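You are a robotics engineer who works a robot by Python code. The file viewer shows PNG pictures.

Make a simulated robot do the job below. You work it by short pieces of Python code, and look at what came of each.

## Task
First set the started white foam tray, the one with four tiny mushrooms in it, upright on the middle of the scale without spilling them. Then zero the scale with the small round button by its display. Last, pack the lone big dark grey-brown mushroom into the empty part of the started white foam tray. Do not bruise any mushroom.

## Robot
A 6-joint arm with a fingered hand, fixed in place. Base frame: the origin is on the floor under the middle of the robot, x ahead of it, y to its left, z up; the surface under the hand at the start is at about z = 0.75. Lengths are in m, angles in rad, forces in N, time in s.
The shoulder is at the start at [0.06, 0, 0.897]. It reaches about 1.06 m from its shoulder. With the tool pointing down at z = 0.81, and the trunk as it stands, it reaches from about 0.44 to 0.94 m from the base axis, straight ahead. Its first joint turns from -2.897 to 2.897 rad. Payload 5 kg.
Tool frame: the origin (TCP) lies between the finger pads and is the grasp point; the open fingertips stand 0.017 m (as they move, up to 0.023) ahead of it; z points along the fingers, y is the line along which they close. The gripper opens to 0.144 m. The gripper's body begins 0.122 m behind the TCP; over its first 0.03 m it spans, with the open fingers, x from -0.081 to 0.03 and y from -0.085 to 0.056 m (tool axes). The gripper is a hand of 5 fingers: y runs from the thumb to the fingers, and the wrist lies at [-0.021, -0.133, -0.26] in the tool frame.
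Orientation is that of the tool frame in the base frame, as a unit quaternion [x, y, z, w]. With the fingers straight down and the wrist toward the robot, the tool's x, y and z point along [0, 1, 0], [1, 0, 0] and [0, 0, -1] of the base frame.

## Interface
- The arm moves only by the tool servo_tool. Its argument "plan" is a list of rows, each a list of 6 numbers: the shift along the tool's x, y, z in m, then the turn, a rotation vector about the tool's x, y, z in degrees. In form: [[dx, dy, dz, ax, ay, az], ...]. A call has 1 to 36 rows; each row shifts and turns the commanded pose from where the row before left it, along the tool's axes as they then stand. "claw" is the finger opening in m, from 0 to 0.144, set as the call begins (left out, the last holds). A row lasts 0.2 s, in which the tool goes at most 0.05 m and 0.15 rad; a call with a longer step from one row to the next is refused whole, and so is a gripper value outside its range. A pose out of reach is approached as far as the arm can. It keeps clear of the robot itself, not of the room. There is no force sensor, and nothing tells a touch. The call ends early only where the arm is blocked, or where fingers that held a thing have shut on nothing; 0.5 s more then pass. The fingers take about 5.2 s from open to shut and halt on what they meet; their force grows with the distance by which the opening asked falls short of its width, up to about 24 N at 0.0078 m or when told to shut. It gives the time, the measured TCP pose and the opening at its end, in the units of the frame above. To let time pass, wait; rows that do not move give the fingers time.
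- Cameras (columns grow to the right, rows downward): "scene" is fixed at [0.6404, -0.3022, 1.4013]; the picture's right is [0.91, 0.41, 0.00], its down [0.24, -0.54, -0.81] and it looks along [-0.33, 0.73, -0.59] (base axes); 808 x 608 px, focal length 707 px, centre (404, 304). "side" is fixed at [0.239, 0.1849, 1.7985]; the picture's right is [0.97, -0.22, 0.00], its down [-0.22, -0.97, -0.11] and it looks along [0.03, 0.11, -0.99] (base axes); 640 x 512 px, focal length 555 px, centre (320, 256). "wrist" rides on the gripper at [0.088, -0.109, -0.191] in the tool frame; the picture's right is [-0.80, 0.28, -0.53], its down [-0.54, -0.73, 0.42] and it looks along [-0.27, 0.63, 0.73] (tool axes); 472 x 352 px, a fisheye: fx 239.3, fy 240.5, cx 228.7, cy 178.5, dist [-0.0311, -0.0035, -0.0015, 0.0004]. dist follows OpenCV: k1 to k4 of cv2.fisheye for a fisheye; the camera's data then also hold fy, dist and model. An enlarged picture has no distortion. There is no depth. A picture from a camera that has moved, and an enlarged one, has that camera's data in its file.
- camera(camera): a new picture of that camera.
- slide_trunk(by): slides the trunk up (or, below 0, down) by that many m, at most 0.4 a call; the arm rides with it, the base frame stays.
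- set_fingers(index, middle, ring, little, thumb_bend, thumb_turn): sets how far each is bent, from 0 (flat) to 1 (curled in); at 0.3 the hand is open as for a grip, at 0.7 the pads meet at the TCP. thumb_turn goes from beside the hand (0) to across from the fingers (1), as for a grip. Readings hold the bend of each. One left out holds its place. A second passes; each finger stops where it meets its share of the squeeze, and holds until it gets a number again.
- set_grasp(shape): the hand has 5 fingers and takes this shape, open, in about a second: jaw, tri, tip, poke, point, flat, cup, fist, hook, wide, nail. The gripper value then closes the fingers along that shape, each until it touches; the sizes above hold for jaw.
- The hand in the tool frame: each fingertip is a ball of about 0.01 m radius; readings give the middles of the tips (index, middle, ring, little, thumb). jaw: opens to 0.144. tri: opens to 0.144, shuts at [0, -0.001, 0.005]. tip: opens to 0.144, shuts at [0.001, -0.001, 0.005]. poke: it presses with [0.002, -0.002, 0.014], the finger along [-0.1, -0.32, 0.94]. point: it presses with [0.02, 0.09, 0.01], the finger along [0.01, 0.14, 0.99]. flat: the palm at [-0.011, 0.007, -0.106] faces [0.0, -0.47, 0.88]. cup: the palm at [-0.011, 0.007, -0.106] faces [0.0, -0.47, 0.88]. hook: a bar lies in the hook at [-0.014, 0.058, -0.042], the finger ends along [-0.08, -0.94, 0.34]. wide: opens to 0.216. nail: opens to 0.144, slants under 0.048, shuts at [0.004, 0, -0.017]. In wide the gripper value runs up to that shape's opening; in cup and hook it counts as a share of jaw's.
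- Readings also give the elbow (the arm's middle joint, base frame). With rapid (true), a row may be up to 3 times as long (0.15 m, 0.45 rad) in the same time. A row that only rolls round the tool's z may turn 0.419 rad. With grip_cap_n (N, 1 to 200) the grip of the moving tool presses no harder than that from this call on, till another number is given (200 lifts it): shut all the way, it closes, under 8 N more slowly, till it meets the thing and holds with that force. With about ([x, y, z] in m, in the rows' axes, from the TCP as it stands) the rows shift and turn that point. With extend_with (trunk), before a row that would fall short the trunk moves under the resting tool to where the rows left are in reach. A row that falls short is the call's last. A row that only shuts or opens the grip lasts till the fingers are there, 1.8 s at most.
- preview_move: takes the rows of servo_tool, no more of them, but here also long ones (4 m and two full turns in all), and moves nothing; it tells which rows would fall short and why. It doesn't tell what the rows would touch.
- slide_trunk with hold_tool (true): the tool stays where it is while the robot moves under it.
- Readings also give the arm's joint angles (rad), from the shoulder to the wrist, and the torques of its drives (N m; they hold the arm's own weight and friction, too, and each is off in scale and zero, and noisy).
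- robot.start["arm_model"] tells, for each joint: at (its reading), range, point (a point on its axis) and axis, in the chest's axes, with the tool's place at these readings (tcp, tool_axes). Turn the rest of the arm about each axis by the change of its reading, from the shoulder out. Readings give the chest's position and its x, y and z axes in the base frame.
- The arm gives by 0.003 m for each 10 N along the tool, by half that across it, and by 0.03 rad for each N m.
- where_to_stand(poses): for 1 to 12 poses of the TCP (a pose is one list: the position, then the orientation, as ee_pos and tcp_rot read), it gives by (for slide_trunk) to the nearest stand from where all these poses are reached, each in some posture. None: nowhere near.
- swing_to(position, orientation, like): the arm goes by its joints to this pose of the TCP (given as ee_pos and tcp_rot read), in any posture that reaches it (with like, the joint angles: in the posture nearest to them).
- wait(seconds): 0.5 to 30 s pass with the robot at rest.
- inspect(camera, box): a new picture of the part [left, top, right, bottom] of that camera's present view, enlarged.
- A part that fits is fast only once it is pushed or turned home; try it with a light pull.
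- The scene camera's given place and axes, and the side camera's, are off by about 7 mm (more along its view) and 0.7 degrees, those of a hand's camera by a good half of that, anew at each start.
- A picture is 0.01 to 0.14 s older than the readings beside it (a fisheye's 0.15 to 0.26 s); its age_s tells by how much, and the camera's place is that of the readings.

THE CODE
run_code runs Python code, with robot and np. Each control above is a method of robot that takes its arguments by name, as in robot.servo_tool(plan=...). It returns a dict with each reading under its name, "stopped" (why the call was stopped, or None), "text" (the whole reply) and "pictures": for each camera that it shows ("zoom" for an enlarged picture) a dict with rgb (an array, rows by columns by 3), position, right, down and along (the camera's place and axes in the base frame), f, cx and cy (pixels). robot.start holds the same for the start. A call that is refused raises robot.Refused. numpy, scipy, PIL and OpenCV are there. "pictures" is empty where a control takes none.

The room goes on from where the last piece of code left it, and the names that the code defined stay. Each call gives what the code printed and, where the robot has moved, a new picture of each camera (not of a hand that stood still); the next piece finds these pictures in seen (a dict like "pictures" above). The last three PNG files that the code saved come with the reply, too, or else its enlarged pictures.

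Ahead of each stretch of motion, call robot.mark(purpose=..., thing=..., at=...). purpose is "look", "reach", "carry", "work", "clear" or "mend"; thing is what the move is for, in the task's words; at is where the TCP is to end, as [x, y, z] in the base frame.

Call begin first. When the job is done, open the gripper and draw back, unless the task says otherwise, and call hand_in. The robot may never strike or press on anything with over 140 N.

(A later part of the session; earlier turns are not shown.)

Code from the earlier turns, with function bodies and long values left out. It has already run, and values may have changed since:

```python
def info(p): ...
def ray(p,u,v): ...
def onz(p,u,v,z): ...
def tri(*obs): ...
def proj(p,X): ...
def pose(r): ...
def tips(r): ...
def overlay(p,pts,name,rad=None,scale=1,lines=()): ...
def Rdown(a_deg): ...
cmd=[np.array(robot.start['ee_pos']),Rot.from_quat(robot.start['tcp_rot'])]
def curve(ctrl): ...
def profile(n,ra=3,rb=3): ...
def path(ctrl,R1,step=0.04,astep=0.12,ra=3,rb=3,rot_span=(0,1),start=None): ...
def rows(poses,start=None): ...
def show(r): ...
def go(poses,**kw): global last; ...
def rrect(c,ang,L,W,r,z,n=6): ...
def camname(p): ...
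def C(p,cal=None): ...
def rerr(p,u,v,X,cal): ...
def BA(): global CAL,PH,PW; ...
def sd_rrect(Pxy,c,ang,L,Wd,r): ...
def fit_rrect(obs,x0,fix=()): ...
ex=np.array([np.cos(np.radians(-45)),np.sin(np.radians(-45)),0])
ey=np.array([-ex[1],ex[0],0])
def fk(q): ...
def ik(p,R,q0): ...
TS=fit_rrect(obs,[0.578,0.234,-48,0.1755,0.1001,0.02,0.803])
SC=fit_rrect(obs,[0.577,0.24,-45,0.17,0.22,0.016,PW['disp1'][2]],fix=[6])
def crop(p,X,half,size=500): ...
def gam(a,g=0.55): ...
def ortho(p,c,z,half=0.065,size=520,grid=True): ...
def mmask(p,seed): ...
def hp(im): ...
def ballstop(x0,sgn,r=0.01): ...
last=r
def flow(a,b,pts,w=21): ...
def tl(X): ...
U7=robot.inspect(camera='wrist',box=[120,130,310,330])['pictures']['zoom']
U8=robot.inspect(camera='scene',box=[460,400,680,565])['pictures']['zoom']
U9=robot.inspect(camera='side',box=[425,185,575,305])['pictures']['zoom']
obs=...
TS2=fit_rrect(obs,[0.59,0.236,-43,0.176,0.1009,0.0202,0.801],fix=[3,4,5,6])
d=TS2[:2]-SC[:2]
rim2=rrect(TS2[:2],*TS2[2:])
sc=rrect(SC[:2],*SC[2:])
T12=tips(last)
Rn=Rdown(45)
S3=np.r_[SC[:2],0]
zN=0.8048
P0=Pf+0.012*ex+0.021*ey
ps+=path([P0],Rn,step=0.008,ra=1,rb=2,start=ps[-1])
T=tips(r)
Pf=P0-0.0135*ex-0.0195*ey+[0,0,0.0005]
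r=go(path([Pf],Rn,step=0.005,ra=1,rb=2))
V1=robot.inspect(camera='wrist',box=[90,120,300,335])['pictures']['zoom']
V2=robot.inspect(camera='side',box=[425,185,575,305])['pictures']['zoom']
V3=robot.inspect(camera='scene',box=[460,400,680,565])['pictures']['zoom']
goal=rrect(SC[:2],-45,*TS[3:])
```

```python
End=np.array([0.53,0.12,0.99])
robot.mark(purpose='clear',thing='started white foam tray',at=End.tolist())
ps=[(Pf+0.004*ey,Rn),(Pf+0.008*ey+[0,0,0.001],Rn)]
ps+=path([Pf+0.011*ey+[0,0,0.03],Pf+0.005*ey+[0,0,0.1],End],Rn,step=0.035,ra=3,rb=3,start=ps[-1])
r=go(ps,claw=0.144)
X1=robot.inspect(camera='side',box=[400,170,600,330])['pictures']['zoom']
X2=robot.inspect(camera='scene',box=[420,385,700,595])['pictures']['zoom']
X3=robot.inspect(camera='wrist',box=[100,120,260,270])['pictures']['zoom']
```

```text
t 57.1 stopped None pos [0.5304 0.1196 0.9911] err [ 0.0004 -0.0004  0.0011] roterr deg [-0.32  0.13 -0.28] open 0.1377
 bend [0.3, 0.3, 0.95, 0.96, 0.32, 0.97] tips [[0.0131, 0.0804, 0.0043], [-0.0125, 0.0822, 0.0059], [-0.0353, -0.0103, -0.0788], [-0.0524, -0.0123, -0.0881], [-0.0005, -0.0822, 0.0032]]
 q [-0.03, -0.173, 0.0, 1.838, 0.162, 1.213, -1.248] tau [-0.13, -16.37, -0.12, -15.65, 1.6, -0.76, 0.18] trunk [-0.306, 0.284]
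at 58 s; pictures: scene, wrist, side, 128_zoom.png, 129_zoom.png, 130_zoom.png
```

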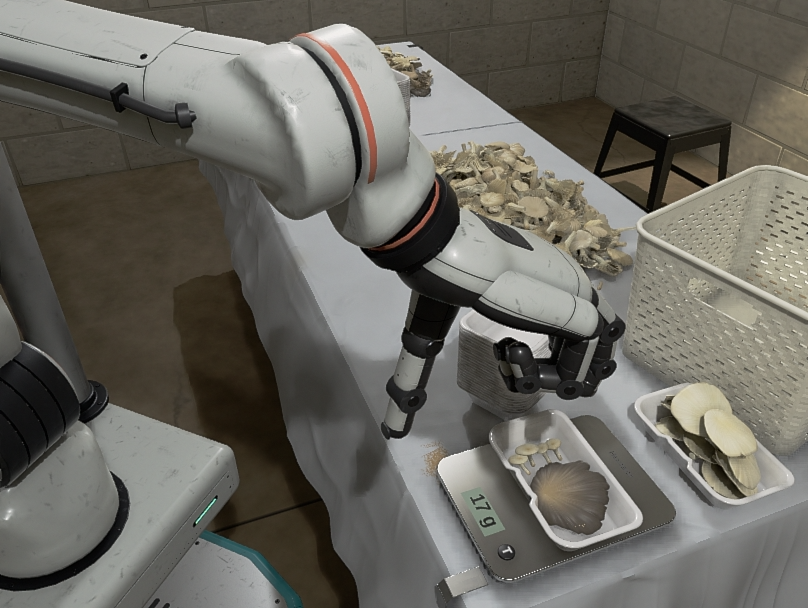

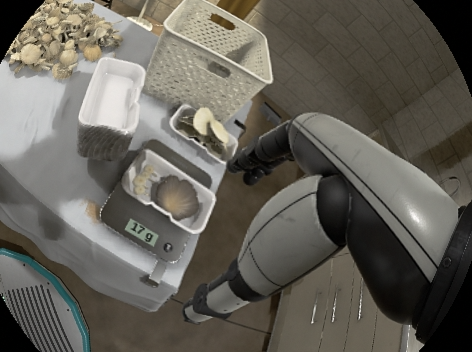

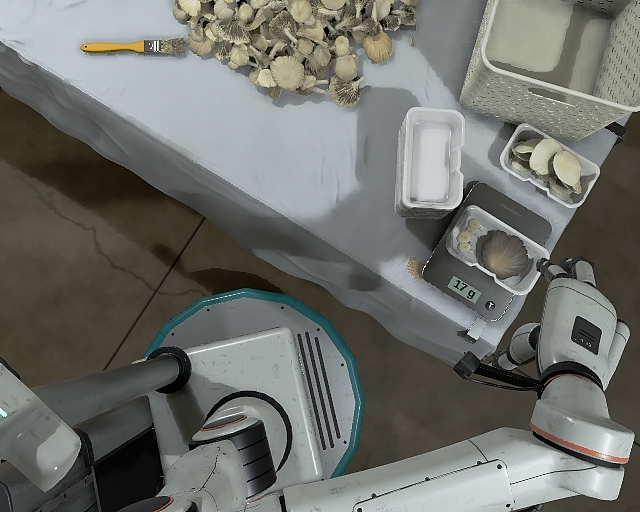

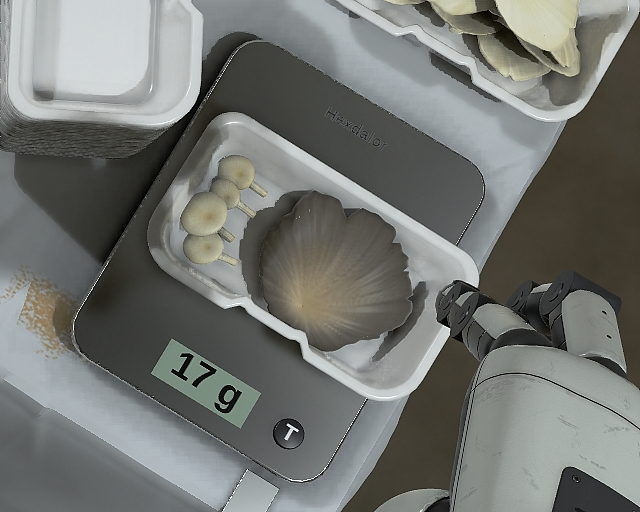

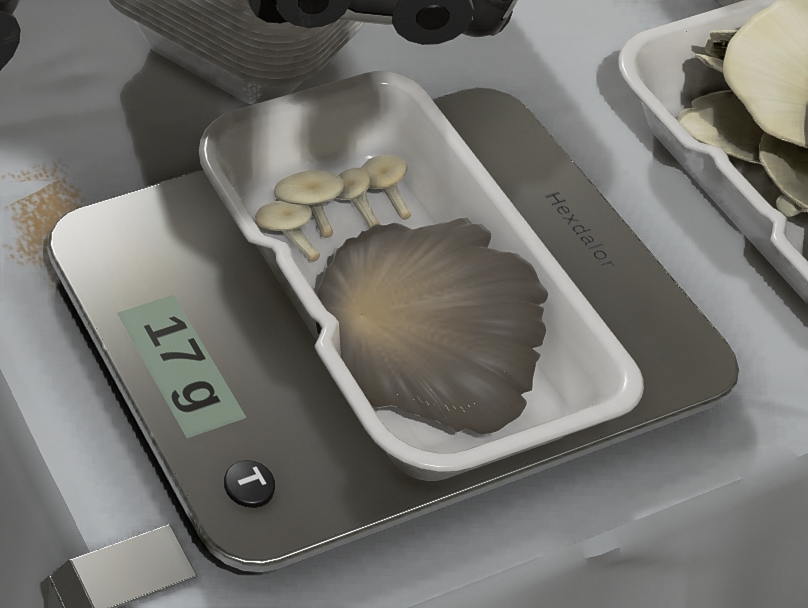

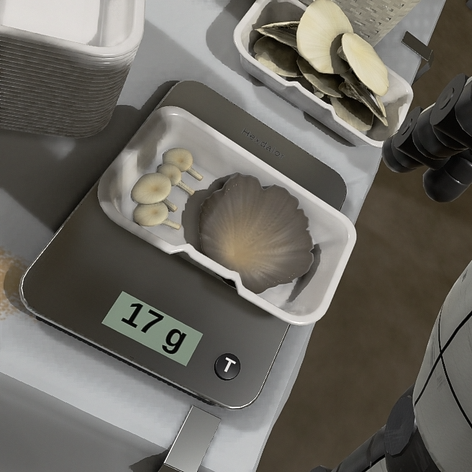

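```python
obs=[(X1,*a) for a in [(255,120),(462,251),(232,112),(207,127),(153,212),(147,238),(163,269),(360,394),(385,400),(416,383)]]+[(X2,*a) for a in [(425,92),(635,365),(643,387),(360,73),(225,114),(199,150)]]
TF=fit_rrect(obs,[0.58,0.23,-45,0.176,0.1009,0.0202,0.801],fix=[3,4,5])
print('off middle',np.linalg.norm(TF[:2]-SC[:2]))
print('cap centre',tri((C(X1),301,305),(C(X2),361,314)))
print('cap notch',tri((C(X1),347,218),(C(X2),489,248)))
```

```text
fit [  0.582    0.2323 -45.9959   0.176    0.1009   0.0202   0.7999] rms 0.0008173588865262342
off middle 0.008209606108730673
cap centre (array([0.5732, 0.2069, 0.7895]), [0.0, 0.0])
cap notch (array([0.6096, 0.249 , 0.7973]), [0.0006, 0.0006])
at 58 s; pictures: none, as the robot has not moved
```

Request:
hand_in()

```text
Handed in.
```

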